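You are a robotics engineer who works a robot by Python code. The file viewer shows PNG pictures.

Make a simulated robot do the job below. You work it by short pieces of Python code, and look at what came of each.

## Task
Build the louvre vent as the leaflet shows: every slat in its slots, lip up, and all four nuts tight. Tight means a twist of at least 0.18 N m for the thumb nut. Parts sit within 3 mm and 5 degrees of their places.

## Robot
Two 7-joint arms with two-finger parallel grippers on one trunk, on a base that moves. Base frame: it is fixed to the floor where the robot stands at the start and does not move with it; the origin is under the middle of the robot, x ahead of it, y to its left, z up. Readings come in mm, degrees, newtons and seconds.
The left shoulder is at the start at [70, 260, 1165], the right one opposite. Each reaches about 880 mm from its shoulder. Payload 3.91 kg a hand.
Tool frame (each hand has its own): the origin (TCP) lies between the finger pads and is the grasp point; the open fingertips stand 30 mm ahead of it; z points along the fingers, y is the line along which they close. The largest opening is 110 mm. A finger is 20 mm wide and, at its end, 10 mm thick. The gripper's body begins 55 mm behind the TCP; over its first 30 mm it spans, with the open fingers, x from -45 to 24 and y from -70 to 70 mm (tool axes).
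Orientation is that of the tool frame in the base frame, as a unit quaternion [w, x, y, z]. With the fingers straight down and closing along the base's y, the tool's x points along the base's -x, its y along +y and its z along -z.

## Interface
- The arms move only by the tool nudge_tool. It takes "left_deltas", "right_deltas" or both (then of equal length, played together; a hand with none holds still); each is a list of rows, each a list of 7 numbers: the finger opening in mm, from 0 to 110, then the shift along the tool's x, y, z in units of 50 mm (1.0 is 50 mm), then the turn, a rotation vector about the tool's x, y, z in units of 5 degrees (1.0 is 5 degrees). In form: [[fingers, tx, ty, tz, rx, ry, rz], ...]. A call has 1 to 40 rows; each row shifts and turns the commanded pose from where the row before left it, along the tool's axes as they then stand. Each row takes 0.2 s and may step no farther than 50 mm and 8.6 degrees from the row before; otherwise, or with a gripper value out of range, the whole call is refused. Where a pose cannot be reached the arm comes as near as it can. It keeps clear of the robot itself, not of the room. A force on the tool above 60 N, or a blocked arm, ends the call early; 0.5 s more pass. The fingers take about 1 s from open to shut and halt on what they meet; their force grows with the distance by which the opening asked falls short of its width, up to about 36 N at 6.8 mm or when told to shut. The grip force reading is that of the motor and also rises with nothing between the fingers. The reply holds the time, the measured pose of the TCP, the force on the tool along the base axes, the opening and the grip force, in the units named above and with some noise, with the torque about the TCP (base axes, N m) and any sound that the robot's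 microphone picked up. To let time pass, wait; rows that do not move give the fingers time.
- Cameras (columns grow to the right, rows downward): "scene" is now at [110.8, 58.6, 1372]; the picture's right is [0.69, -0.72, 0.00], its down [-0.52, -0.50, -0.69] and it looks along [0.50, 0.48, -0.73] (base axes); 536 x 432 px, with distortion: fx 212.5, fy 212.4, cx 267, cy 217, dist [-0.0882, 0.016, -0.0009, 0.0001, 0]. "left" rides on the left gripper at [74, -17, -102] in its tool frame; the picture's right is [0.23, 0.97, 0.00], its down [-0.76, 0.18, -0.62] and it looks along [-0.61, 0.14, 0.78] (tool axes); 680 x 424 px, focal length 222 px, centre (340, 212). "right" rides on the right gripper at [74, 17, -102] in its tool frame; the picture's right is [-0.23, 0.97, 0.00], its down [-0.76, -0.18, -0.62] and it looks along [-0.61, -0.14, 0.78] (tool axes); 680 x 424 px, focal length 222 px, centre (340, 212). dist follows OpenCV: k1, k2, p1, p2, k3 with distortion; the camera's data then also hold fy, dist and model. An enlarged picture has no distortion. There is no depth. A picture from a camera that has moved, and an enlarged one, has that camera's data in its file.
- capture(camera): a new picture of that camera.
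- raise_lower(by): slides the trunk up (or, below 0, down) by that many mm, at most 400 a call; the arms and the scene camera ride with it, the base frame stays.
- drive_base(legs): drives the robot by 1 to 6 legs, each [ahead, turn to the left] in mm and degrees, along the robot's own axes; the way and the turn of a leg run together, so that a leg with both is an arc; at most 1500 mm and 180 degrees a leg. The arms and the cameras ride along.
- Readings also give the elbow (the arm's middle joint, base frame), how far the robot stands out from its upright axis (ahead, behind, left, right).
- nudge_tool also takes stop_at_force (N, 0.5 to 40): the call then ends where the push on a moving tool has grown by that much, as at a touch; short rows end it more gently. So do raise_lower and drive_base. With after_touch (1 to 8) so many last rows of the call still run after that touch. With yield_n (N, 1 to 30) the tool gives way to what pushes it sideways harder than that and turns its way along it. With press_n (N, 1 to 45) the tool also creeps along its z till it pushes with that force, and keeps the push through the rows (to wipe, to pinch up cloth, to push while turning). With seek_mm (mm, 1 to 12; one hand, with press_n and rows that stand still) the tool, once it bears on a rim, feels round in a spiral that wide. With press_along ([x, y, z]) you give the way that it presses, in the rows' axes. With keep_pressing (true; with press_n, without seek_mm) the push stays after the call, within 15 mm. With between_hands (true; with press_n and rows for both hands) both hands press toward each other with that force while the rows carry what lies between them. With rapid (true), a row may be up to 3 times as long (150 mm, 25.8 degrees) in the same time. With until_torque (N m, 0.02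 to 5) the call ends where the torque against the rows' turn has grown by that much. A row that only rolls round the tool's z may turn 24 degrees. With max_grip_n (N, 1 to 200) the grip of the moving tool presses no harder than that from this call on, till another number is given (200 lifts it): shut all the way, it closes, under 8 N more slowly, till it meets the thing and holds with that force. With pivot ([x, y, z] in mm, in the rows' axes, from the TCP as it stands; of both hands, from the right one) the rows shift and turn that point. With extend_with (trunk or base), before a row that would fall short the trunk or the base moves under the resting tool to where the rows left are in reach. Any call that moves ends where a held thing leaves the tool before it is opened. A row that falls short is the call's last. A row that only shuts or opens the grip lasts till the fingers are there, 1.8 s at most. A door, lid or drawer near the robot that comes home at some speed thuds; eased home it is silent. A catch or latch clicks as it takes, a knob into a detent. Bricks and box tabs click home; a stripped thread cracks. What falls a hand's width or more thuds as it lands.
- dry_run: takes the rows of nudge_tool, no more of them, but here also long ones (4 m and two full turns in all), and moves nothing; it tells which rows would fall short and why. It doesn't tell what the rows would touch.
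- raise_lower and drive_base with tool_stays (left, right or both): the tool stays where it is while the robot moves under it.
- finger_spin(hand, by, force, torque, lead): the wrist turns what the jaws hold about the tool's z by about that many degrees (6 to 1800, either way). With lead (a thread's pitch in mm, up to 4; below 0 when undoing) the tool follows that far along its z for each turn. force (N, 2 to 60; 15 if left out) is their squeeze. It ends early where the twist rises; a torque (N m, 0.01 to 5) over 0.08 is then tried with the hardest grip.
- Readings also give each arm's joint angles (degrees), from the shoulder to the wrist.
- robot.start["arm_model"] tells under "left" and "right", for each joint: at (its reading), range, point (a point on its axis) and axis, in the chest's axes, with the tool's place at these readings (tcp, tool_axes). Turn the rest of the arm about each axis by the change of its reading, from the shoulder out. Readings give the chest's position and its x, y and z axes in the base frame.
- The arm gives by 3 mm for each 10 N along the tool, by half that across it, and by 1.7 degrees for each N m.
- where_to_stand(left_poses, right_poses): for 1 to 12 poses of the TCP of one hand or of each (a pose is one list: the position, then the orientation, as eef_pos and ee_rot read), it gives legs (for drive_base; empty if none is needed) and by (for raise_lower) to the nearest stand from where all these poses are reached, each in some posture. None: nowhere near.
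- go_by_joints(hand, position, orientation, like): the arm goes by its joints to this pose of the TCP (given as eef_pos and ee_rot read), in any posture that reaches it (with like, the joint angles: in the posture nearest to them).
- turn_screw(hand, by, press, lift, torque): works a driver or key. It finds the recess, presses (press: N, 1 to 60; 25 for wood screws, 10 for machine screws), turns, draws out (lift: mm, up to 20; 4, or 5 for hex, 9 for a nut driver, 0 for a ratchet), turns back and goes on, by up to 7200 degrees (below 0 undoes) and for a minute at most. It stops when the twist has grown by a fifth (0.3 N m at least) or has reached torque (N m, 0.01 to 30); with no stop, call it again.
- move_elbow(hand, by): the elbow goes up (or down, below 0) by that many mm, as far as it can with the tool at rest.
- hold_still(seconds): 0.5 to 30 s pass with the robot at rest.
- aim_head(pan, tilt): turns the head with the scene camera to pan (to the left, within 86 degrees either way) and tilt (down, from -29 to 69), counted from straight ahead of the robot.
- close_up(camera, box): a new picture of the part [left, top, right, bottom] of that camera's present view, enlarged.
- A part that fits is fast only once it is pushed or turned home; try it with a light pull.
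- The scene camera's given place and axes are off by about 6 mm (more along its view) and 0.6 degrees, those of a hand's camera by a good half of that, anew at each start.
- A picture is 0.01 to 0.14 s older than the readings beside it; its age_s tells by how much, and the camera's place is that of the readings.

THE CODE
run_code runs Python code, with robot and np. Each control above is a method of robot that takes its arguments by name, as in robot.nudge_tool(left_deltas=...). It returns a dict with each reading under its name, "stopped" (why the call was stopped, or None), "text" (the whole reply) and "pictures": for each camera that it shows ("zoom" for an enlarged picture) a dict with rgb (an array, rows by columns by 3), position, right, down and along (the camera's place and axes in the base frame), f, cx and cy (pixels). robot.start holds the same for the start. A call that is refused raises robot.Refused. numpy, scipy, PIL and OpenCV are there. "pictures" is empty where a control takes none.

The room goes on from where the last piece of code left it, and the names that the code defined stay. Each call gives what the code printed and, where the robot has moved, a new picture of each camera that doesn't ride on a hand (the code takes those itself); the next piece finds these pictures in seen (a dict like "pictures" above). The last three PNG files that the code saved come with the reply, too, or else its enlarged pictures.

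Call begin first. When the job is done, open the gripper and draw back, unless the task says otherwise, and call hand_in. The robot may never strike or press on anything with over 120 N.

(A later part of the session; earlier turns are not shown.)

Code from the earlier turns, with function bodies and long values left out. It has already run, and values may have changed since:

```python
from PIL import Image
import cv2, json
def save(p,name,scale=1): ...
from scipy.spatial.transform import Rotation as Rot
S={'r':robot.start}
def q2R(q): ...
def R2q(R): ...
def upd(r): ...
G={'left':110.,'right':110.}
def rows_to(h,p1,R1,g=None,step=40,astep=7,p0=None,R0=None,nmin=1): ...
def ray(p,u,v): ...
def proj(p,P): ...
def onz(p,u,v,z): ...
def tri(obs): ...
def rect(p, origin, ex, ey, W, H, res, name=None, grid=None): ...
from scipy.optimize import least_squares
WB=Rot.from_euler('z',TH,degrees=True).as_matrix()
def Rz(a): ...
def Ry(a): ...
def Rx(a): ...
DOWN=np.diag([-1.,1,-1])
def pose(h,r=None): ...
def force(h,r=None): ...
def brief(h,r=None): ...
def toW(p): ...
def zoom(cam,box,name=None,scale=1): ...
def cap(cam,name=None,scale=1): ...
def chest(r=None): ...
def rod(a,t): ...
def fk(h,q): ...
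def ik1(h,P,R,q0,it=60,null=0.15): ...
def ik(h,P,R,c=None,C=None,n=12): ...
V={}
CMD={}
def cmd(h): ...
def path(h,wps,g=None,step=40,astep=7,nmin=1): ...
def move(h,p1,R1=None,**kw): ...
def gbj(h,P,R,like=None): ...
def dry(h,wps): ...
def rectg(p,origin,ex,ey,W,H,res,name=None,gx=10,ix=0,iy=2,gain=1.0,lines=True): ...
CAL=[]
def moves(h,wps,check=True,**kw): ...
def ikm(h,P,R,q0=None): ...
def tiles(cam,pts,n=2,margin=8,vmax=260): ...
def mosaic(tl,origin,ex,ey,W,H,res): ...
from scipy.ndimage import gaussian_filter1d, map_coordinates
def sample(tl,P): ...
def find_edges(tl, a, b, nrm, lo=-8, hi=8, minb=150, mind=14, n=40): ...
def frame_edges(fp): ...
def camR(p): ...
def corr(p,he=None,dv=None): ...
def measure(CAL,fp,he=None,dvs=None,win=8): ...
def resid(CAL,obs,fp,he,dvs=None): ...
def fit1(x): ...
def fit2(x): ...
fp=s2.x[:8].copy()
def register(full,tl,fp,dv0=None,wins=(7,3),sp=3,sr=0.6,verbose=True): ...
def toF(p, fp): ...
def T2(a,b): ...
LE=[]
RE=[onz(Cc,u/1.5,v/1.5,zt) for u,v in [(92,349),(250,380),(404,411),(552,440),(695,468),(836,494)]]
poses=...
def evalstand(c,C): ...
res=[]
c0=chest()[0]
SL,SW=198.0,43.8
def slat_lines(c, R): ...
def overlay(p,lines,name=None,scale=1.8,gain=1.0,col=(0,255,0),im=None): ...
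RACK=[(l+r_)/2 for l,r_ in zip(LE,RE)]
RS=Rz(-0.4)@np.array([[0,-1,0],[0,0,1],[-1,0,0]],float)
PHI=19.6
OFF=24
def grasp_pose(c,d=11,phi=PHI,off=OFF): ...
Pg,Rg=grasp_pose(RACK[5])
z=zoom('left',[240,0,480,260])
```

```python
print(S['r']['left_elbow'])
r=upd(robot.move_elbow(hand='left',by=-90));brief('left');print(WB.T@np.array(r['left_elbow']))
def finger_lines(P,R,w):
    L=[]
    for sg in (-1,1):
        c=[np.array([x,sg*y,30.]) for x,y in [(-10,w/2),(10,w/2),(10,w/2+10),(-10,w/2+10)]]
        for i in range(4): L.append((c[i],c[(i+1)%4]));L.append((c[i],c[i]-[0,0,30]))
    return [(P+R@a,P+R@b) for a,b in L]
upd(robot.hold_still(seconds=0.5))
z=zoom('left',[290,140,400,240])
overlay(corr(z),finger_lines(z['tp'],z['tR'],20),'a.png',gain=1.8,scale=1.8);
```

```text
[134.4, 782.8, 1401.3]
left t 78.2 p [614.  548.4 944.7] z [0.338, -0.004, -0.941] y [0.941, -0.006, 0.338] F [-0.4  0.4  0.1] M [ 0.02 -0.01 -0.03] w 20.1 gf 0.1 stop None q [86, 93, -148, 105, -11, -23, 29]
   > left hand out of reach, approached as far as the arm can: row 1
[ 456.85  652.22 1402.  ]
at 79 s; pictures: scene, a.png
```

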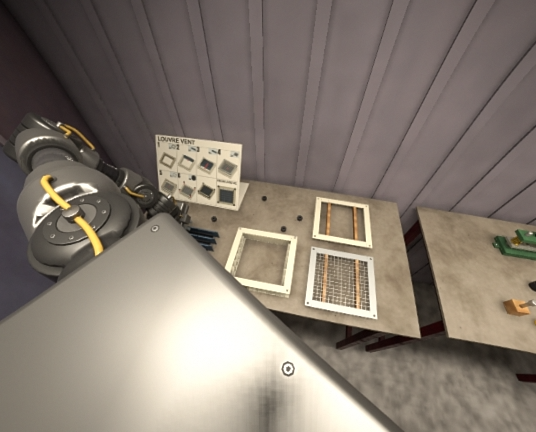

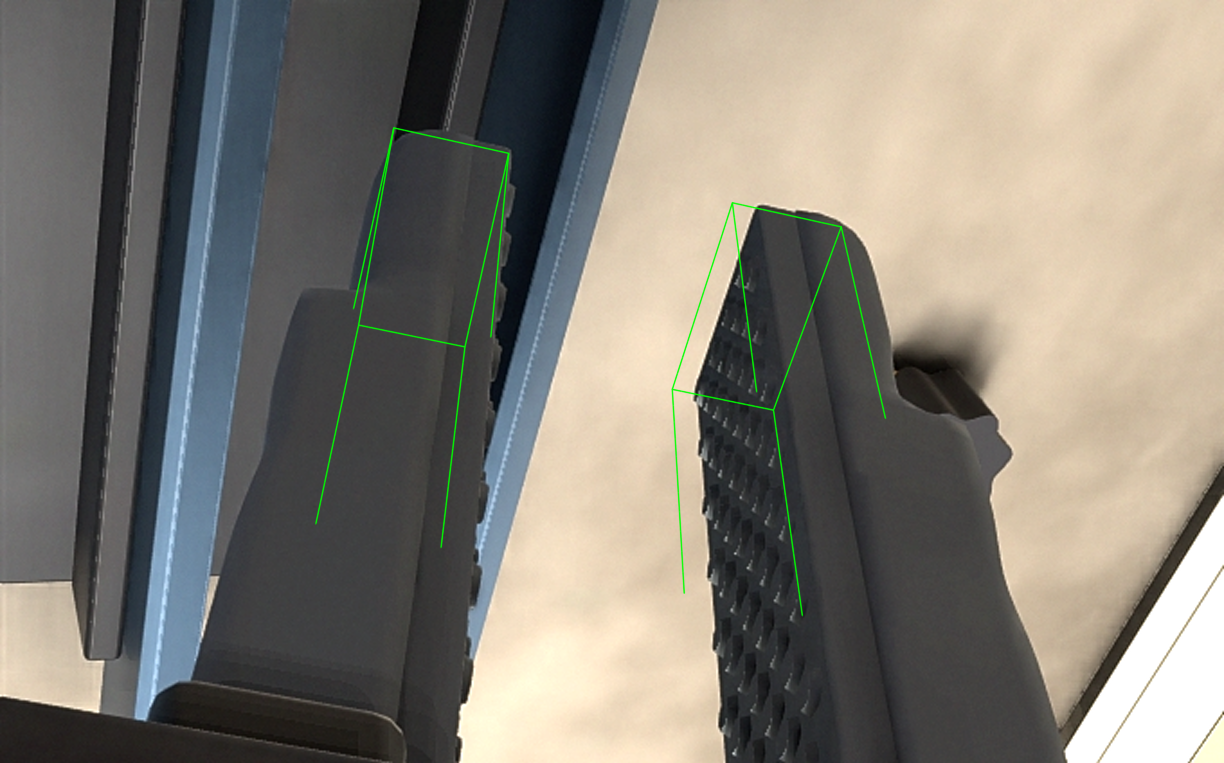

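```python
Ph=Pg+[-30,0,110]
print(ikm('left',Ph,Rg),ikm('left',Pg,Rg))
r=move('left',Ph,Rg)
r=upd(robot.move_elbow(hand='left',by=-120));brief('left');print(WB.T@np.array(r['left_elbow']))
```

```text
(26, [26, 103, -86, 118, -14, -24, 33]) (45, [12, 87, -77, 99, -8, -22, 30])
left t 79.8 p [ 593.   547.4 1027.1] z [0.338, -0.002, -0.941] y [0.941, -0.009, 0.338] F [-0.8 -0.4  0.5] M [ 0.01 -0.03 -0.02] w 20.1 gf 0.0 stop None q [76, 106, -120, 118, -30, -25, 28]
left t 81.6 p [ 593.7  547.7 1026.6] z [0.338, -0.004, -0.941] y [0.941, -0.006, 0.338] F [ 0.5  0.2 -0.3] M [ 0.02 -0.01 -0.01] w 20.1 gf 0.0 stop None q [121, 122, -134, 116, -62, -30, 20]
[ 312.18  684.99 1313.6 ]
at 82 s; pictures: scene
```

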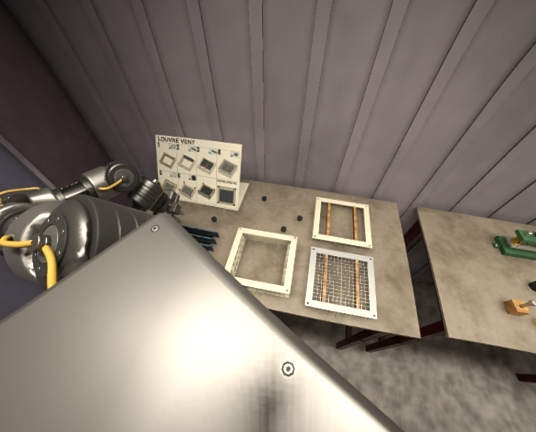

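```python
r=gbj('left',Ph,Rg,like=[26,103,-86,118,-14,-24,33]);print(WB.T@np.array(r['left_elbow']))
r=move('left',Pg-Rg[:,2]*30,Rg,g=20,still=3)
z=zoom('left',[240,0,480,260]);V['g1']=z
overlay(corr(z),sum([slat_lines(c,RS) for c in RACK[3:]],[]),'a.png',gain=1.8,scale=2);
```

```text
left t 86.1 p [ 594.3  547.9 1026.5] z [0.337, 0.0, -0.941] y [0.941, -0.007, 0.337] F [ 0.1 -0.4  0. ] M [ 0.   -0.04 -0.02] w 20.1 gf 0.1 stop None q [27, 103, -87, 118, -14, -24, 33]
[ 437.78  658.91 1478.4 ]
left t 87.4 p [614.1 548.7 945. ] z [0.336, 0.002, -0.942] y [0.942, -0.008, 0.336] F [-0.8 -0.2  0.3] M [-0.01 -0.03  0.01] w 20.1 gf 0.2 stop None q [24, 91, -90, 104, -8, -23, 31]
   > left_mean force: [0.26, 0.35, 0.0]
   > right_mean force: [-0.21, -0.01, 0.1]
at 87 s; pictures: scene, a.png
```

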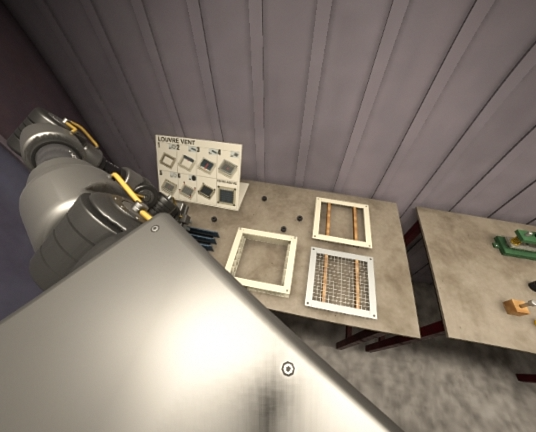

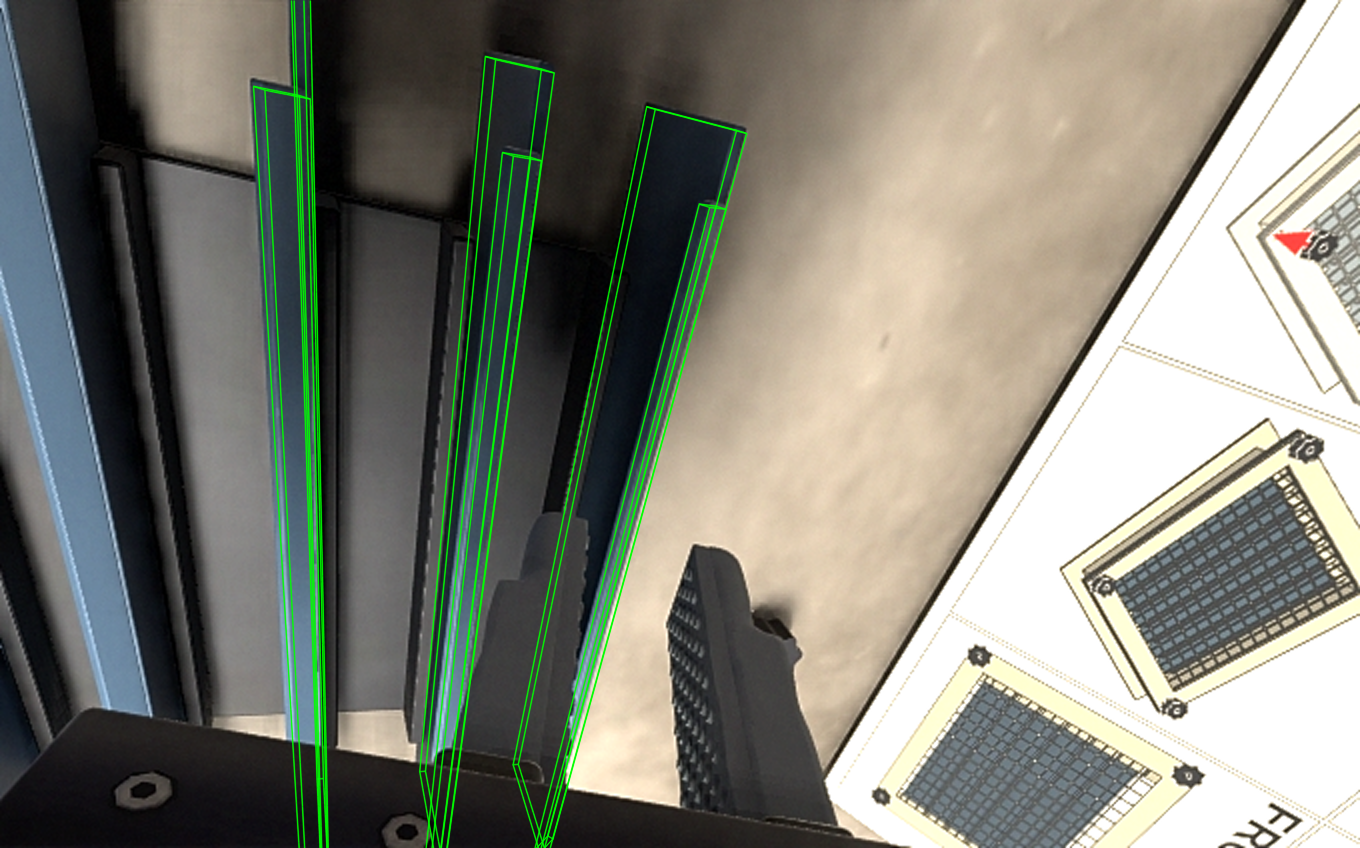

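```python
def fine(h,P,R,n=2,tol=0.25,quiet=True):
    for i in range(n):
        upd(robot.hold_still(seconds=0.5));p,Rm=pose(h)
        if np.linalg.norm(p-P)<tol and np.degrees(np.linalg.norm(Rot.from_matrix(Rm.T@R).as_rotvec()))<0.12: break
        upd(robot.nudge_tool(**{h+'_deltas':rows_to(h,P,R,p0=p,R0=Rm)}))
    CMD[h]=(np.array(P,float),R)
    if not quiet: brief(h)
def grip(h,g,n=1,still=2,**kw):
    G[h]=g;r=upd(robot.nudge_tool(**{h+'_deltas':[[float(g),0,0,0,0,0,0]]*(n+still)},**kw));brief(h);return r
Pg2=Pg+[-1,0,0]
r=move('left',Pg2,Rg,step=10,stop_at_force=4)
fine('left',Pg2,Rg,quiet=False)
r=grip('left',8)
z=zoom('left',[260,0,460,240],'a.png',1.8)
r=grip('left',0)
z=zoom('left',[260,0,460,240]);overlay(corr(z),slat_lines(RACK[5],RS),'b.png',gain=1.8,scale=2);
```

```text
left t 89.1 p [624.2 548.3 916. ] z [0.336, 0.002, -0.942] y [0.942, -0.009, 0.336] F [-0.1  0.4 -0.3] M [ 0.03  0.01 -0.01] w 20.1 gf 0.1 stop None q [23, 87, -90, 99, -7, -22, 30]
left t 91.1 p [624.9 549.3 917. ] z [0.328, -0.003, -0.945] y [0.945, -0.005, 0.328] F [ 0.1 -0.6  0.1] M [-0.06 -0.03  0.01] w 20.1 gf 0.0 stop None q [24, 87, -89, 98, -8, -21, 31]
left t 92.1 p [623.3 550.2 918.1] z [0.328, -0.003, -0.945] y [0.945, -0.005, 0.328] F [-0.   0.2 -0.1] M [-0.01 -0.   -0.03] w 8.5 gf 0.1 stop None q [24, 87, -89, 98, -8, -21, 31]
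   > left_mean force: [-0.19, 0.03, 0.15]
   > right_mean force: [0.11, 0.15, -0.15]
left t 93.1 p [622.9 550.2 917.5] z [0.326, -0.0, -0.945] y [0.945, -0.008, 0.326] F [-2.6 -1.   0.4] M [ 0.    0.1  -0.08] w 4.9 gf 36.2 stop None q [24, 87, -89, 98, -8, -21, 30]
   > left_mean force: [-1.12, -0.94, 0.19]
   > right_mean force: [-0.12, -0.06, 0.02]
at 93 s; pictures: scene, a.png, b.png
```

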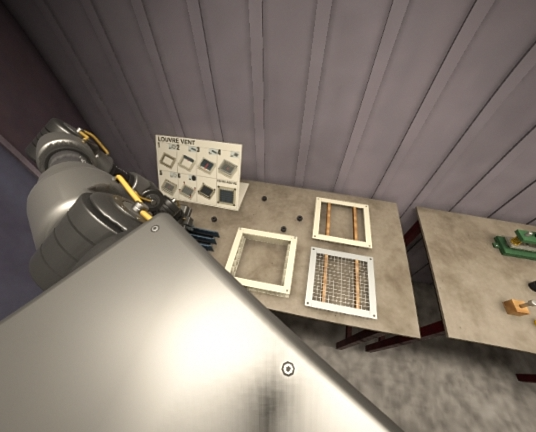

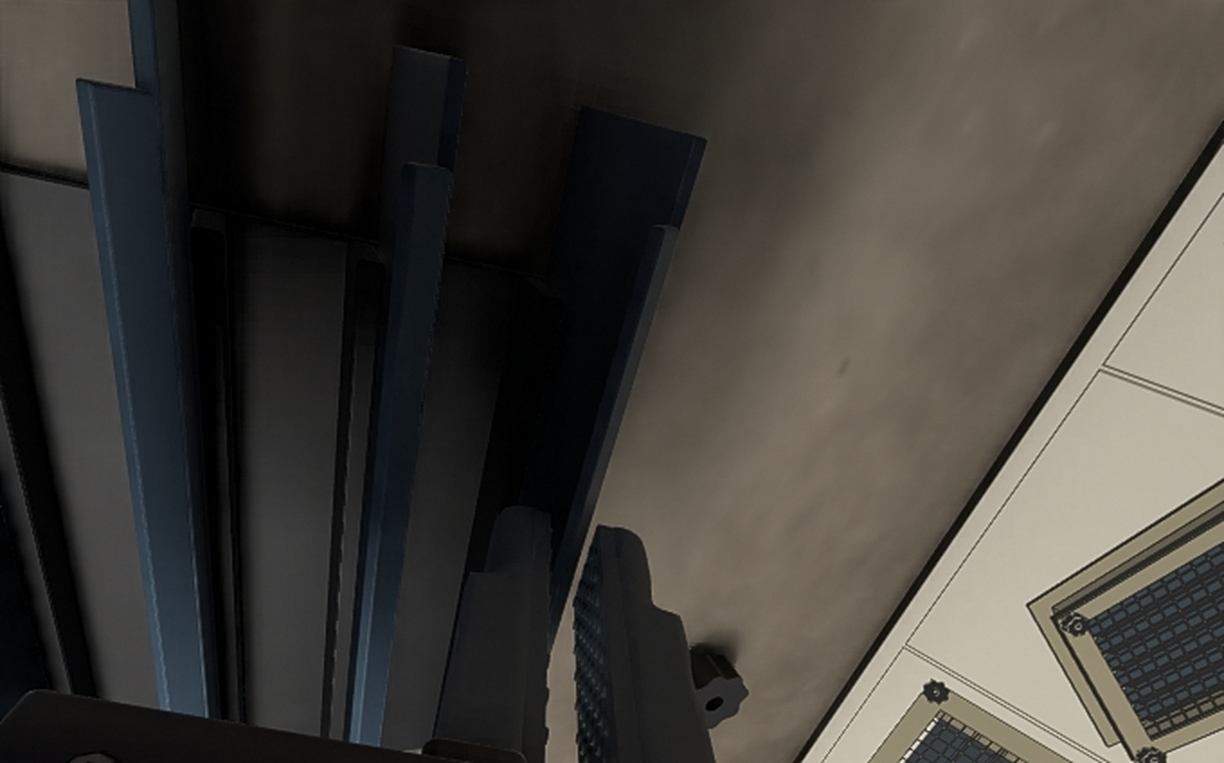

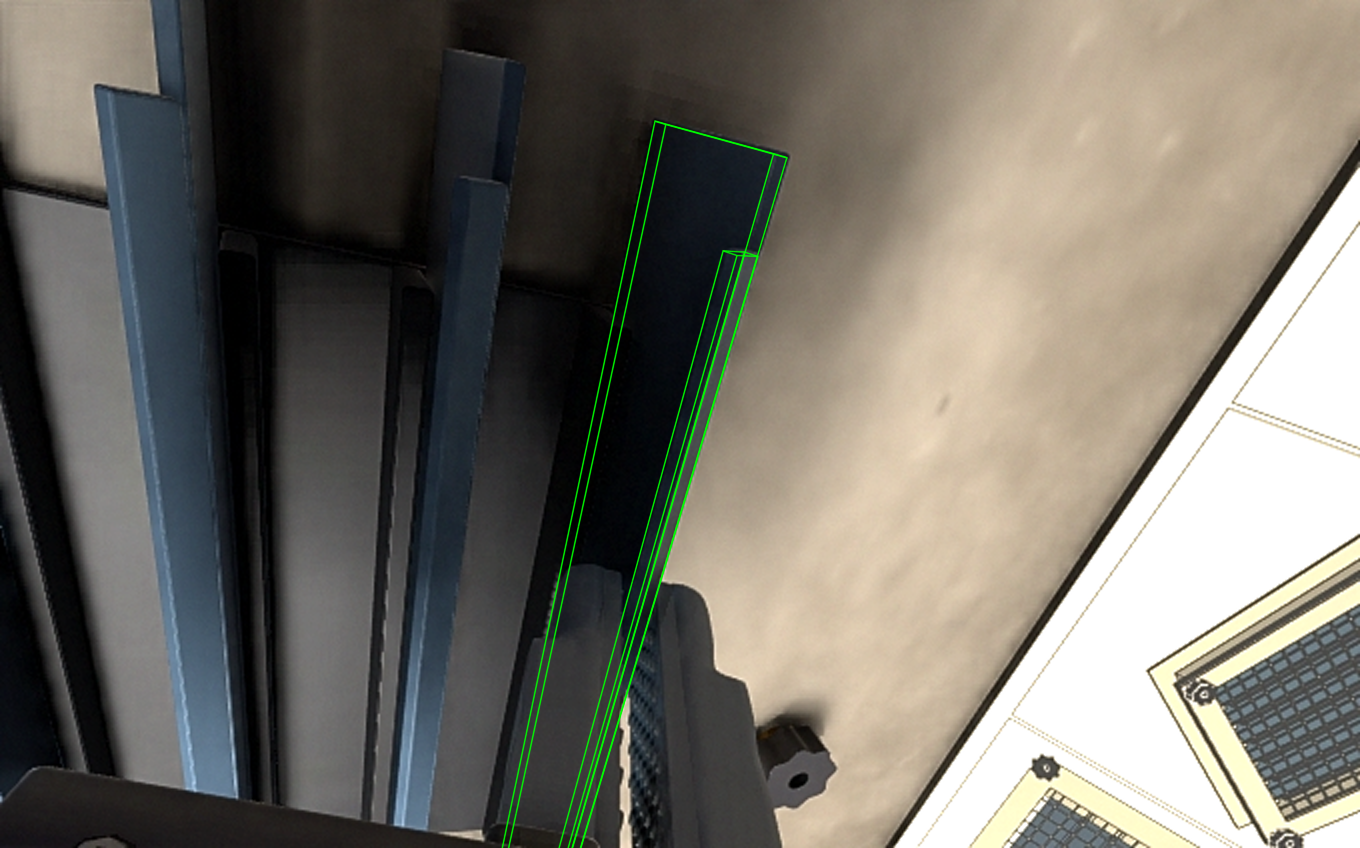

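```python
def brief(h,r=None):
    r=r or S['r'];p,R=pose(h,r);F,M=force(h,r)
    print(h,'t',r['time'],'p',p.round(1),'z',np.round(R[:,2],3).tolist(),'y',np.round(R[:,1],3).tolist(),'F',F.round(1),'M',M,'w',r[h+'_gripper_width'],'gf',r[h+'_finger_force'],'stop',r['stopped'],'q',np.round(r[h+'_joint angles']).astype(int).tolist(), ('meanF %s'%(WB.T@np.array(r[h+'_mean force'])).round(1)) if h+'_mean force' in r else '')
    for l in r['text'].split('\n'):
        k=l.split(':')[0]
        if k not in robot.start and not l.startswith('at ') and 'joints allow' not in l and 'mean force' not in l: print('   >',l)
CMD.clear();p,R=pose('left')
r=move('left',p+[0,0,20],R,step=5,stop_at_force=8)
r=move('left',p+[0,0,80],R,step=20,still=3)
z=zoom('left',[260,0,460,240]);V['h1']=z
overlay(corr(z),slat_lines(RACK[5]+pose('left')[0]-p,RS),'b.png',gain=1.8,scale=2);
cap('left','a.png',1.5);
```

```text
left t 94.5 p [623.8 550.  935.9] z [0.326, 0.0, -0.945] y [0.945, -0.005, 0.326] F [ 0.6  0.7 -1.8] M [ 0.01 -0.05  0.04] w 4.7 gf 35.6 stop None q [24, 90, -88, 102, -10, -21, 31] 
left t 95.7 p [621.2 548.9 995.1] z [0.326, 0.0, -0.945] y [0.945, -0.005, 0.326] F [ 1.3  1.1 -0.3] M [ 0.02 -0.02  0.03] w 4.7 gf 35.9 stop None q [26, 98, -84, 110, -16, -21, 33] meanF [-0.3  0.1 -0.6]
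at 96 s; pictures: scene, b.png, a.png
```

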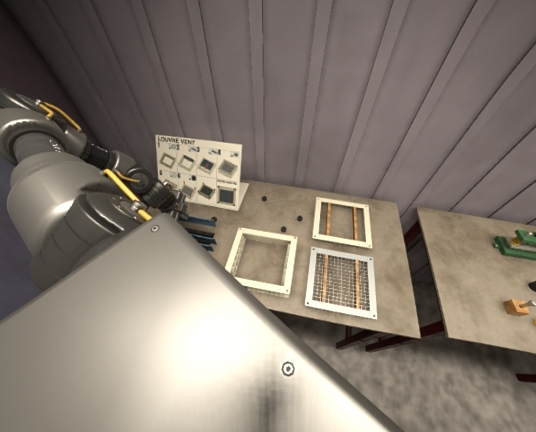

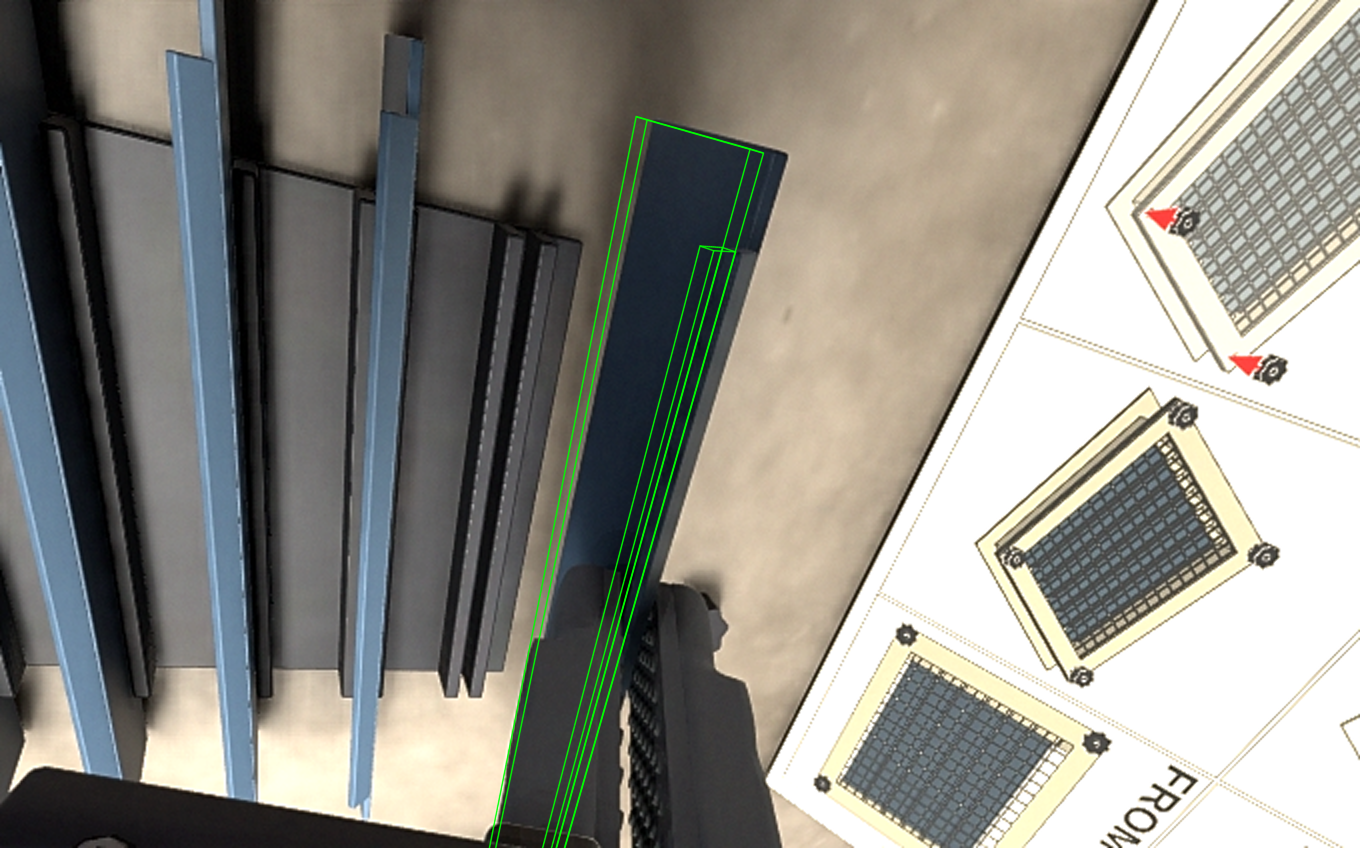

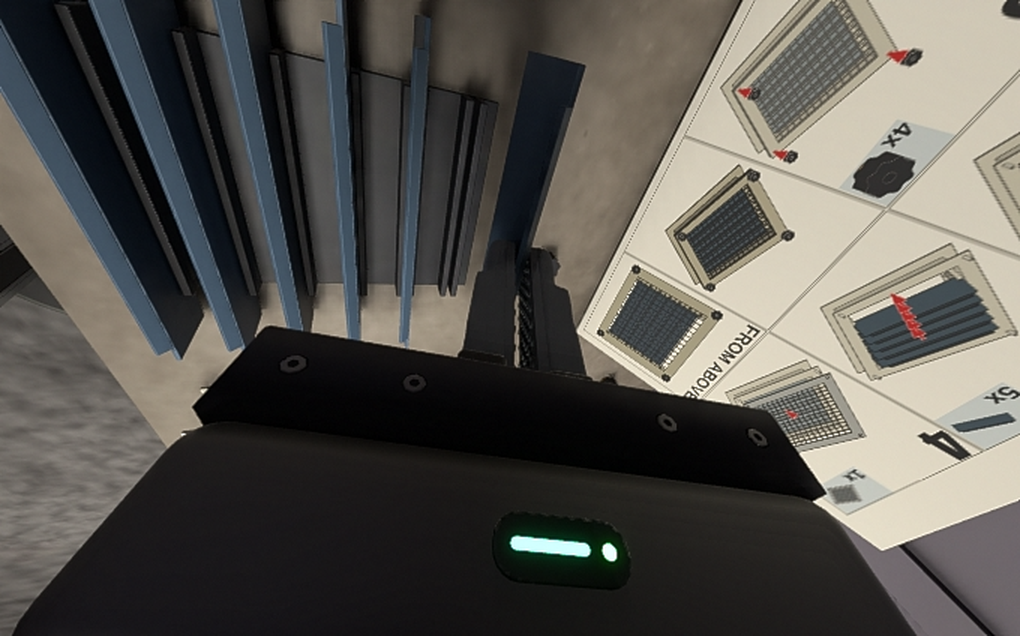

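```python
allv=[c[0] for c in CAL]+[V[k] for k in ['r1','r2','r3','g1','h1']]
offs=[];Rs=[]
for p in allv:
    o=p['tR'].T@(p['position']-p['tp']);Rr=p['tR'].T@camR(p);offs.append(o);Rs.append(Rr)
Rm=Rot.from_matrix(np.array(Rs)).mean().as_matrix()
for o,Rr in zip(offs,Rs): print(o,np.degrees(Rot.from_matrix(Rm.T@Rr).as_rotvec()))
print(np.mean(offs,0),np.std(offs,0),Rm.T.round(4).tolist())
```

```text
[  73.75  -17.97 -102.16] [ 0.06  0.04 -0.03]
[  74.11  -16.05 -101.9 ] [-0.05 -0.18  0.15]
[  73.55  -16.57 -102.39] [0.06 0.05 0.03]
[  74.05  -17.44 -104.03] [-0.16 -0.05  0.02]
[  73.2   -16.99 -102.08] [ 0.17  0.   -0.07]
[  74.59  -17.71 -103.6 ] [ 0.04 -0.15  0.03]
[  72.66  -17.99 -102.51] [ 0.03 -0.08 -0.04]
[  74.    -15.28 -102.63] [-0.13  0.08  0.07]
[  73.58  -17.55 -101.16] [0.05 0.19 0.01]
[  73.65  -14.97 -103.01] [ 0.04  0.02 -0.05]
[  74.24  -17.13 -102.1 ] [-0.   -0.02 -0.1 ]
[  73.77  -13.98 -102.2 ] [-0.11  0.11 -0.02]
[  73.76  -16.63 -102.48] [0.48 1.25 0.74] [[0.2263, 0.9741, -0.0005], [-0.7614, 0.1766, -0.6238], [-0.6075, 0.1416, 0.7816]]
at 96 s; pictures: none, as the robot has not moved
```

```python
CT_o=np.array([74,-17,-102.]);CT_R=Rm.copy()
def incam(p):
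    # picture with its camera given in the tool frame (calibrated)
    q=dict(p);q['position']=CT[p['cam']][0].copy();q['right'],q['down'],q['along']=CT[p['cam']][1].T
    return corr(q)
CT={'left':(CT_o,CT_R)}
def slat_in_tool(x):
    # x: top-edge centre in tool frame (3), phi, rot about tool y, rot about tool z
    ph=np.radians(x[3]);s_=np.array([0,-np.sin(ph),np.cos(ph)]);n_=np.array([0,-np.cos(ph),-np.sin(ph)])
    R=Rz(x[5])@Ry(x[4])@np.array([s_,n_,[1,0,0]]).T
    return np.array(x[:3]),R
SE=[([SW,1,97],[SW,1,35]),([2,1,99],[SW-2,1,99]),([0,-1,98],[0,-1,89.5]),([-0.7,-0.7,86],[-0.7,-0.7,40])]
def edge_search(p,a,b,win,n=25,ch=None):
    if 'col' not in p: p['col']=cv2.GaussianBlur(np.asarray(p['rgb']).astype(np.float32),(0,0),0.8)
    col=p['col'];f=col[...,0]-col[...,2]*0.6   # red vs blue: slat dark/blue, background brown
    P=a+(b-a)*np.linspace(0,1,n)[:,None];uv=proj(p,P);t=uv[-1]-uv[0];t/=np.linalg.norm(t);nr=np.array([-t[1],t[0]])
    s=np.arange(-win,win+.01,0.25);Q=uv[:,None]+s[None,:,None]*nr
    h,w=f.shape;ok=((Q[...,0]>1)&(Q[...,0]<w-2)&(Q[...,1]>1)&(Q[...,1]<h-2)).all(1)
    I=map_coordinates(f,[Q[...,1],Q[...,0]],order=1);g=np.abs(np.gradient(gaussian_filter1d(I,2,axis=1),axis=1))*4
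    j=g.argmax(1);ok&=(g.max(1)>2.0)&(j>1)&(j<len(s)-2)
    return Q[np.arange(n),j][ok]
def fit_slat(pics,x0,wins=(14,5),verbose=True):
    x=np.array(x0,float);ps=[incam(p) for p in pics]
    for w in wins:
        c,R=slat_in_tool(x);ob=[]
        for p in ps:
            for a,b in SE:
                q=edge_search(p,c+R@a,c+R@b,w*p['f']/400)
                if len(q)>3: ob.append((p['position'],np.array([ray(p,*u)[1] for u in q]),np.array(a,float),np.array(b,float)))
        def f(x,full=True):
            c,R=slat_in_tool(x);o=[]
            for pos,D,a,b in ob:
                A=c+R@a;B_=c+R@b;n=np.cross(B_-A,A-pos);n/=np.linalg.norm(n);o.append(D@n*np.linalg.norm((A+B_)/2-pos))
            if not full: return o
            return np.r_[np.concatenate(o)/0.3,(x-x0)/np.array([3,1.5,0.5,4,0.2,0.2])]
        x=least_squares(f,x,loss='soft_l1').x
    if verbose: print('slat',x,[(len(o),round(float(np.median(o)),2),round(float(o.std()),2)) for o in f(x,False)])
    return x
Pn,Rn=grasp_pose(RACK[5]);x0=np.r_[Rn.T@(RACK[5]-Pn),PHI,0,0];print(x0)
x0[2]+=1;x0[1]+=1
r=move('left',[700,400,1000],Ry(5)@Rz(-90)@DOWN,step=25,still=2)
zs=[zoom('left',[310,20,410,110]),zoom('left',[310,90,410,180])]
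xs=fit_slat(zs,x0)
ims=[overlay(incam(z),slat_lines(*slat_in_tool(xs)),gain=1.5,scale=1.3) for z in zs];Image.fromarray(np.vstack(ims)).save('a.png')
```

```text
[-24.     1.84  19.97  19.6    0.     0.  ]
left t 97.9 p [ 699.7  399.9 1000.8] z [-0.082, 0.003, -0.997] y [0.997, -0.001, -0.082] F [ 0.7  0.9 -0.8] M [ 0.01  0.03 -0.02] w 4.7 gf 36.3 stop None q [51, 69, -68, 86, -77, -9, 44] meanF [ 0.  -0.  -0.9]
slat [-24.35   2.37  20.97  19.24  -0.07   0.1 ] [(16, -0.01, 0.02), (24, 0.0, 0.05), (25, 0.03, 0.07), (8, -0.08, 0.02), (13, 0.0, 0.02), (21, -0.04, 0.04)]
at 98 s; pictures: scene, a.png
```

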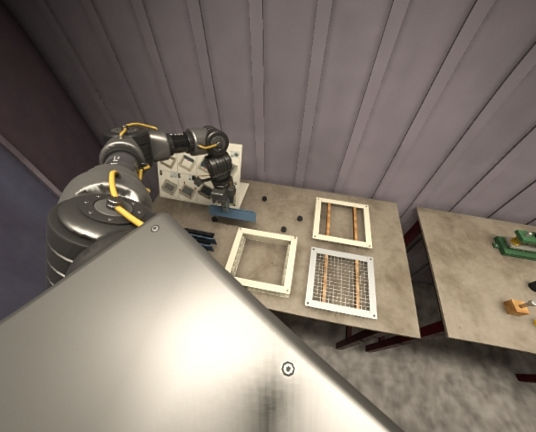

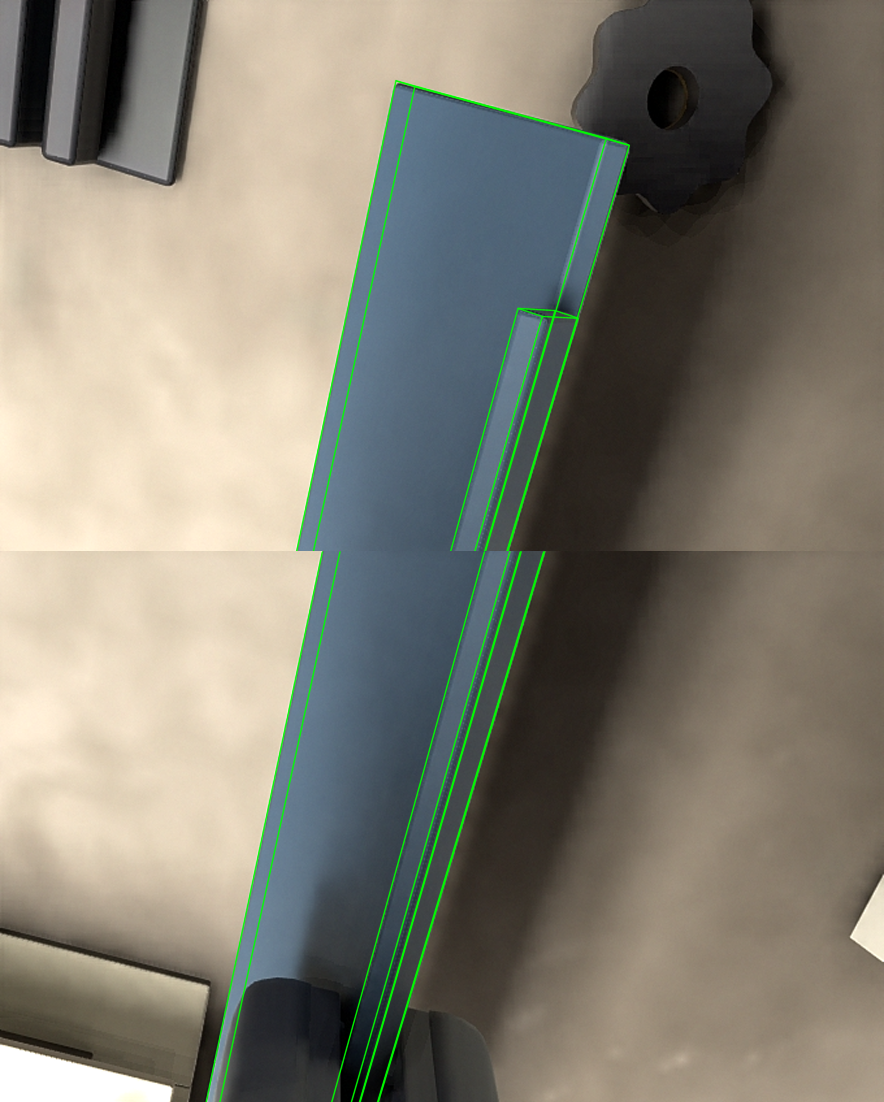

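```python
RSL=np.array([[-1,0,-1],[-1,0,1],[0,2**.5,0]]).T/2**.5
PITCH=26.8
def mouth(k): return np.array([80.45-PITCH*k,0,-5.95])
def slat_goal(k,e,dn=0,dl=0):
    return mouth(k)+RSL@np.array([e-SW,dn,dl]),RSL
def tool_goal_F(k,e,xs,dn=0,dl=0):
    c,R=slat_goal(k,e,dn,dl);ct,Rt=slat_in_tool(xs);RT=R@Rt.T
    return c-RT@ct,RT
def F2W(P,R): return fp[:3]+Rz(fp[3])@P,Rz(fp[3])@R
def frame_lines(k=None):
    L=[];cx,cy,z,yaw,ox,oy,ix,iy=fp
    for a,b in [(ox,oy),(ix,iy)]:
        c=[np.array(v,float) for v in [(a,b,0),(a,-b,0),(-a,-b,0),(-a,b,0)]]
        L+=[(c[i],c[(i+1)%4]) for i in range(4)]
    for kk in ([] if k is None else np.atleast_1d(k)):
        m=mouth(kk)
        for sg in (1,-1):
            for sn in (1,-1):
                pr=[(44.5,4.45),(0,4.45),(6,2),(44.5,2)]
                for i in range(3): L.append((m+RSL@[pr[i][0],sn*pr[i][1],sg*91],m+RSL@[pr[i+1][0],sn*pr[i+1][1],sg*91]))
                L.append((m+RSL@[0,sn*4.45,sg*91],m+RSL@[0,sn*4.45,sg*iy]))
    return L
def look_frame(h='left',verbose=True,wins=(6,2.5)):
    full=cap(h);tl=[zoom(h,b) for b in ([130,0,340,130],[330,0,540,130],[130,120,340,250],[330,120,540,250])]
    dv=register(full,tl,fp,wins=wins,verbose=verbose)
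    cf=toF(corr(full,None,dv),fp);ct=incam(full)
    RT=camR(cf)@camR(ct).T;PT=cf['position']-RT@ct['position']
    return PT,RT,full,tl
def inF(p,PT,RT):
    q=incam(p);q['position']=PT+RT@q['position']
    for k in ['right','down','along']: q[k]=RT@q[k]
    return q
def slat_err(k,xs,PT,RT):
    ct,Rt=slat_in_tool(xs);c=PT+RT@ct;R=RT@Rt
    out=[RSL.T@(c+R@[SW,0,sg*SL/2]-mouth(k)) for sg in (1,-1)]
    ang=np.degrees(Rot.from_matrix(RSL.T@R).as_rotvec())
    print('left corner (e,n,l)',out[0],'right',out[1],'ang',ang);return out,ang
Pf,Rf=tool_goal_F(0,-25,xs);Pw,Rw=F2W(Pf,Rf);print(Pw,Rw[:,2])
r=moves('left',[(Pw+[0,20,30],Rw),(Pw,Rw)],step=25,still=3)
PT,RT,full,tl=look_frame();slat_err(0,xs,PT,RT)
z=zoom('left',[270,10,430,120])
im=overlay(inF(z,PT,RT),frame_lines(0),col=(255,0,0));overlay(incam(z),slat_lines(*slat_in_tool(xs)),'a.png',im=im)
overlay(inF(full,PT,RT),frame_lines(0),'b.png',scale=1.5,col=(255,0,0));
```

```text
[691.09 250.04 959.03] [-0.43 -0.   -0.9 ]
left t 100.2 p [690.7 248.  956.5] z [-0.425, 0.003, -0.905] y [0.905, 0.002, -0.425] F [-0.4  0.6 -0.9] M [0.02 0.   0.01] w 4.7 gf 36.4 stop None q [72, 39, -109, 56, -74, 23, 48] meanF [ 0.  -0.1 -1.1]
reg [-0.61  0.99  1.24 -0.05 -0.03  0.06] edges [(1, 32), (3, 20), (5, 25), (6, 15), (7, 30)] rms 0.09
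left corner (e,n,l) [-23.94  -0.68  98.41] right [-23.32  -0.51 -99.6 ] ang [ 0.05 -0.18 -0.57]
at 100 s; pictures: scene, a.png, b.png
```

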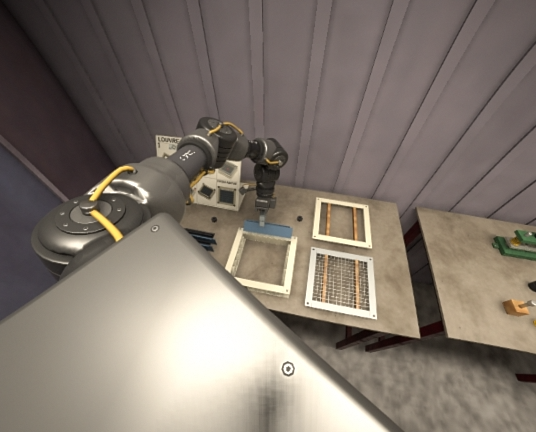

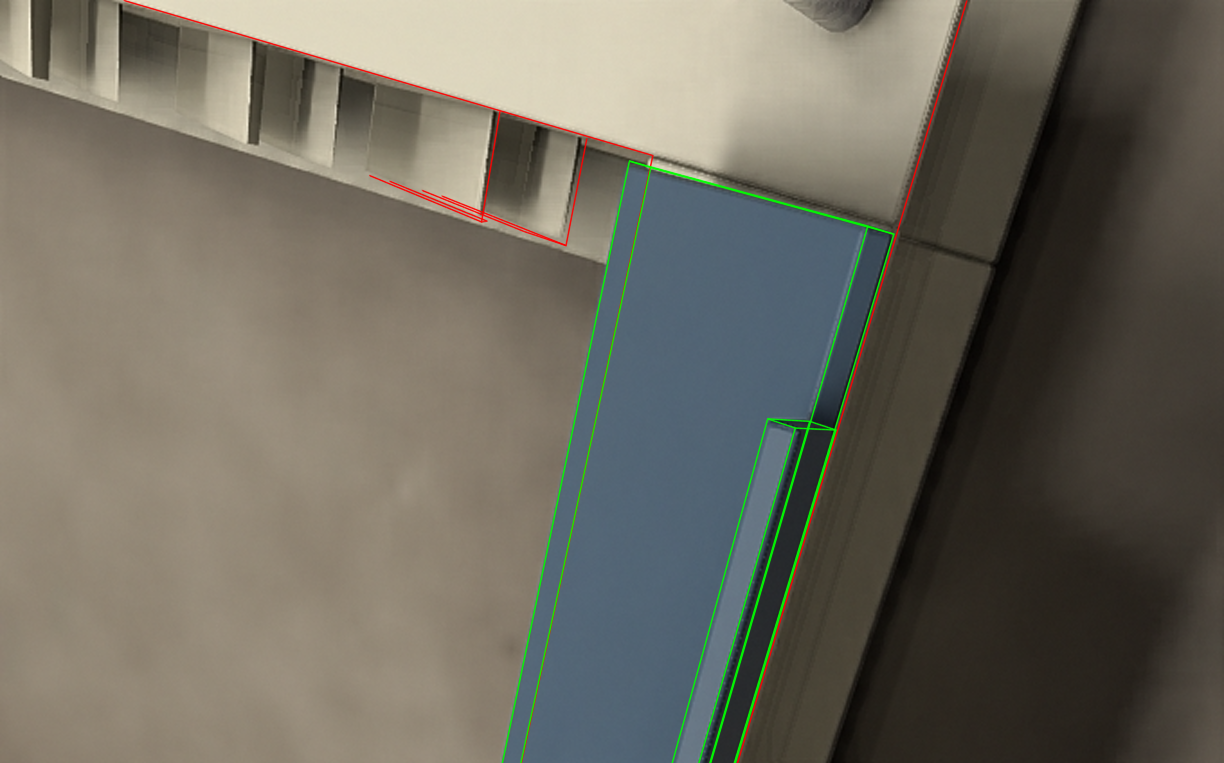

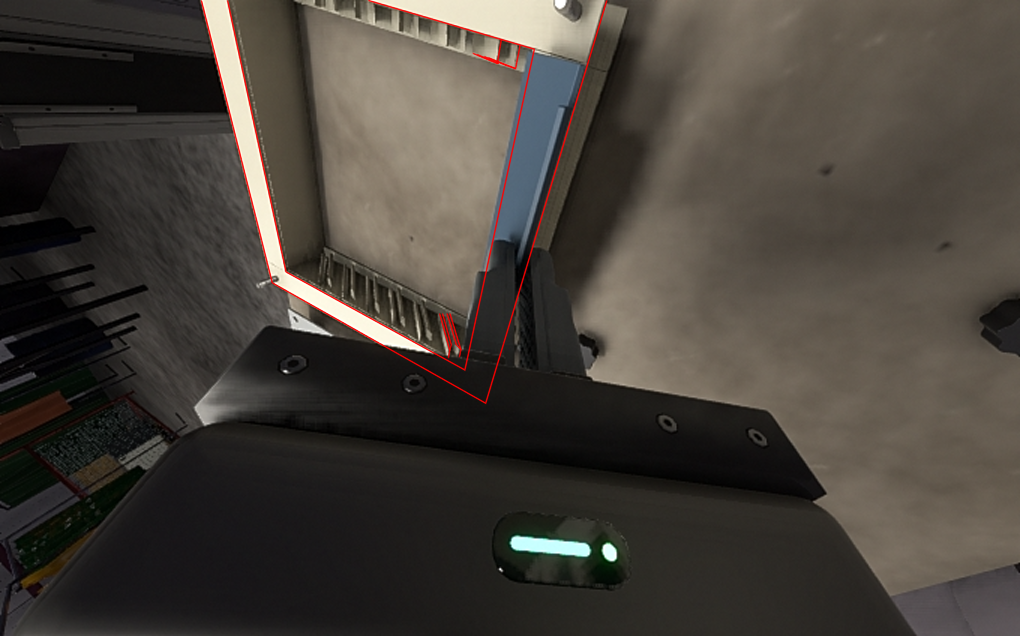

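```python
def rel(h,PT,RT,Pf,Rf,step=10,g=None,extra=[],still=3,**kw):
    # relative move from seen pose (PT,RT) to goal (Pf,Rf), all in one frame
    if g is not None: G[h]=g
    rows=rows_to(h,Pf,Rf,p0=PT,R0=RT,step=step)+extra+[[float(G[h]),0,0,0,0,0,0]]*still
    pc,Rc=cmd(h)
    r=upd(robot.nudge_tool(**{h+'_deltas':rows},**kw))
    if r['stopped'] or 'out of reach' in r['text'] or extra: CMD.pop(h,None)
    else: CMD[h]=(pc+Rc@RT.T@(Pf-PT),Rc@RT.T@Rf)
    brief(h);return r
Pf,Rf=tool_goal_F(0,-12,xs,dl=-0.2)
r=rel('left',PT,RT,Pf,Rf,step=5,stop_at_force=3)
PT,RT,full,tl=look_frame();slat_err(0,xs,PT,RT)
z=zoom('left',[290,20,403,90])
im=overlay(inF(z,PT,RT),frame_lines(0),col=(255,0,0));overlay(incam(z),slat_lines(*slat_in_tool(xs)),'a.png',im=im)
zs_=zoom('scene',[228,205,308,269],'b.png',2.4)
```

```text
left t 101.6 p [683.5 247.6 950. ] z [-0.435, -0.001, -0.9] y [0.9, 0.011, -0.435] F [ 0.6  0.7 -1.4] M [ 0.01 -0.    0.01] w 4.7 gf 36.3 stop None q [72, 39, -111, 59, -72, 25, 51] meanF [-0.1 -0.3 -0.8]
reg [-0.59  1.55  0.87 -0.04 -0.11 -0.08] edges [(1, 32), (3, 18), (5, 24), (6, 15), (7, 27)] rms 0.08
left corner (e,n,l) [-14.05   0.06  98.69] right [-14.4   -0.81 -99.3 ] ang [-0.25  0.1  -0.04]
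at 102 s; pictures: scene, a.png, b.png
```

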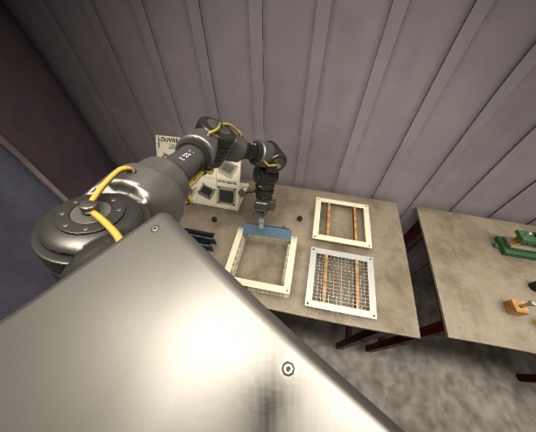

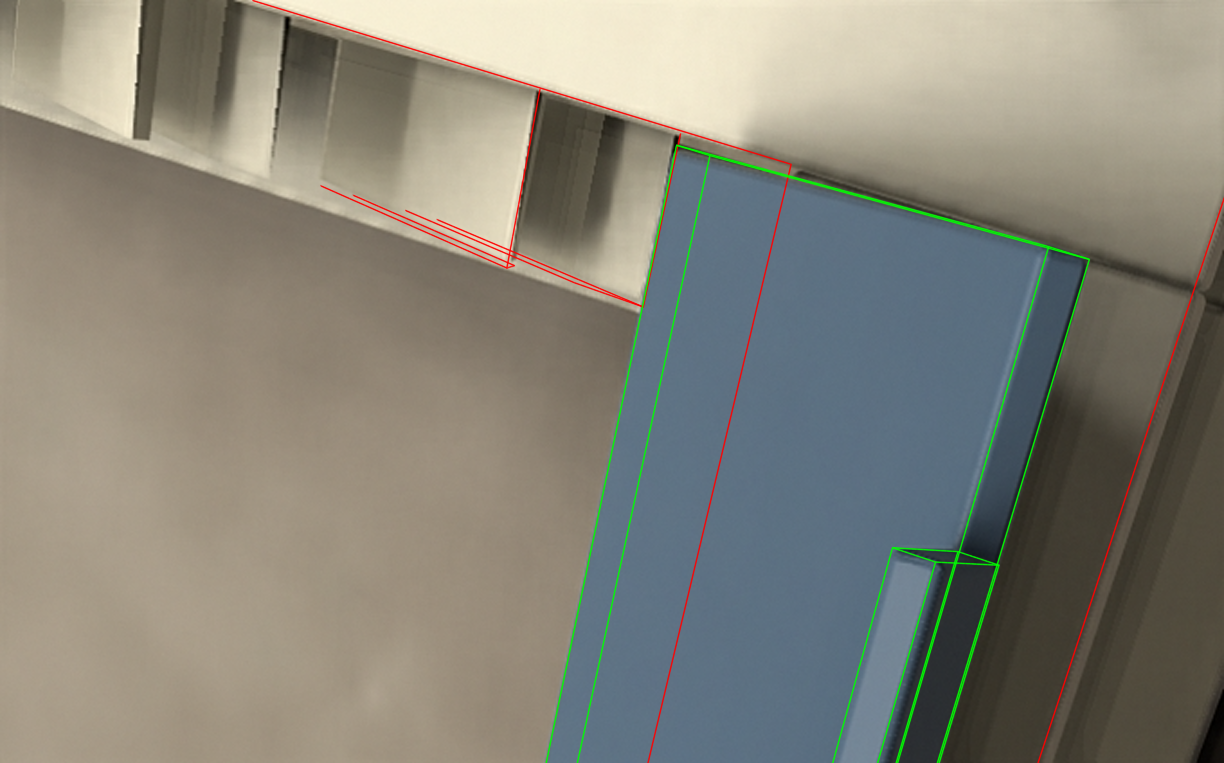

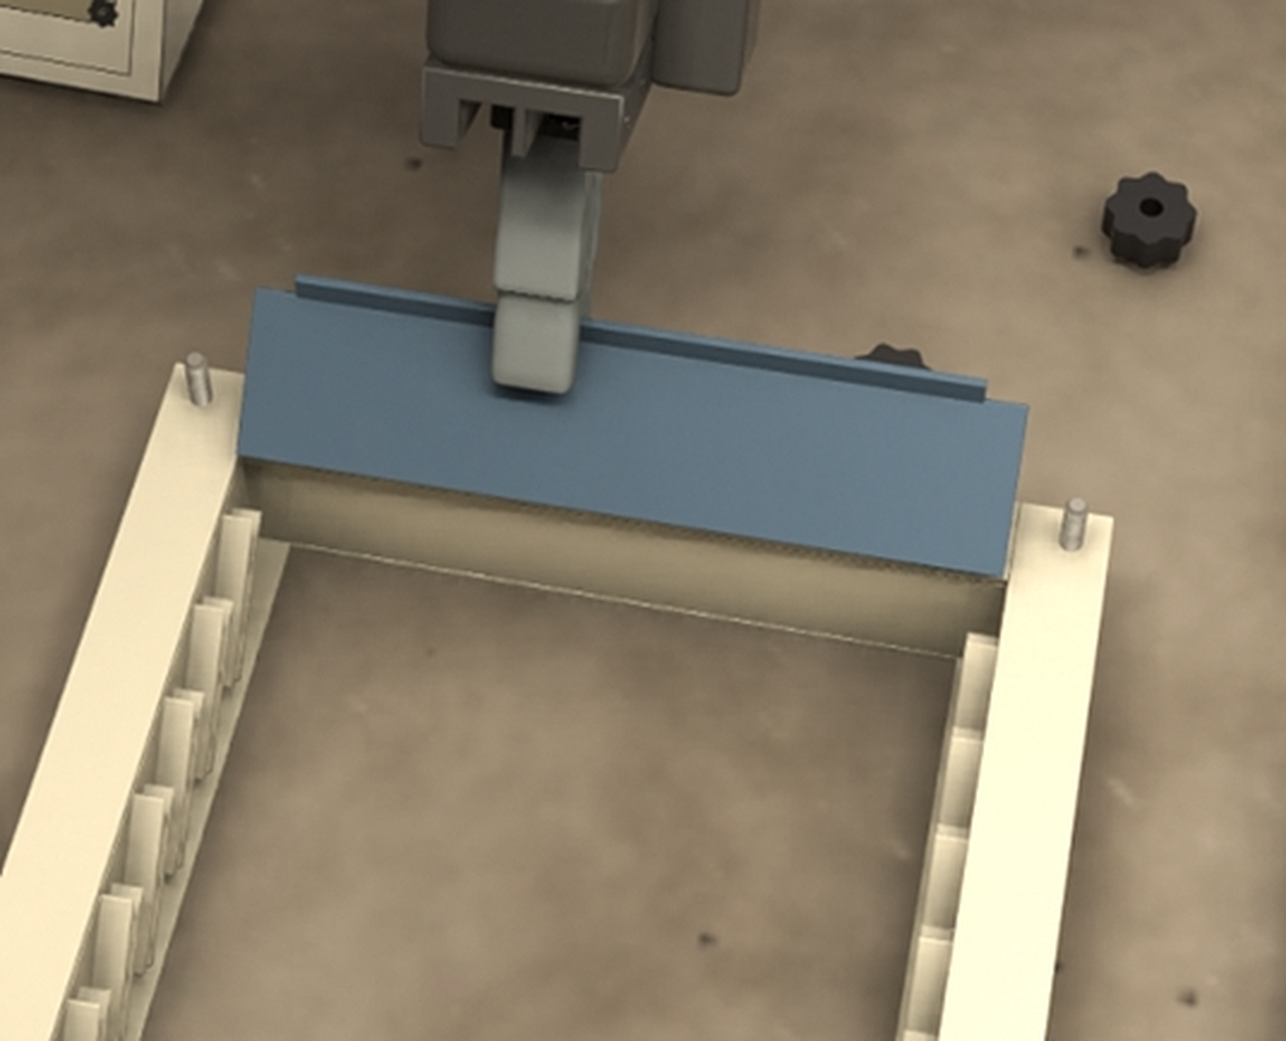

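```python
def show(k,xs,PT,RT,name='a.png',name2='b.png'):
    z=zoom('left',[280,15,420,102])
    im=overlay(inF(z,PT,RT),frame_lines(k),col=(255,0,0),scale=1.4)
    if xs is not None: overlay(incam(z),slat_lines(*slat_in_tool(xs)),im=im,scale=1.4)
    Image.fromarray(im).save(name)
    if name2: scz(name2)
def scz(name,pts=None,scale=2.2,m=4):
    sc=cap('scene')
    if pts is None: pts=[F2W(np.array([a,b,c]),np.eye(3))[0] for a in(-125,135) for b in (-125,125) for c in (-40,30)]
    uv=proj(sc,np.array(pts));l,t=uv.min(0)-m;r_,b=uv.max(0)+m
    return zoom('scene',[max(l,0),max(t,0),min(r_,536),min(b,432)],name,scale)
Pf,Rf=tool_goal_F(0,0,xs,dl=-0.2,dn=0.2)
r=rel('left',PT,RT,Pf,Rf,step=2,stop_at_force=3)
PT,RT,full,tl=look_frame();slat_err(0,xs,PT,RT);show(0,xs,PT,RT)
```

```text
left t 104.0 p [673.6 249.2 939.4] z [-0.44, -0.002, -0.898] y [0.898, 0.01, -0.44] F [ 0.1  0.9 -0.8] M [ 0.01 -0.    0.  ] w 4.7 gf 36.0 stop None q [71, 40, -110, 60, -71, 24, 52] meanF [ 0.1  0.1 -0.6]
reg [-1.97 -0.04  1.14 -0.03 -0.27  0.  ] edges [(1, 31), (3, 10), (5, 25), (6, 15), (7, 20)] rms 0.08
left corner (e,n,l) [ 0.89  1.31 98.99] right [ -0.03   0.43 -98.99] ang [-0.26  0.27  0.25]
at 104 s; pictures: scene, a.png, b.png
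```

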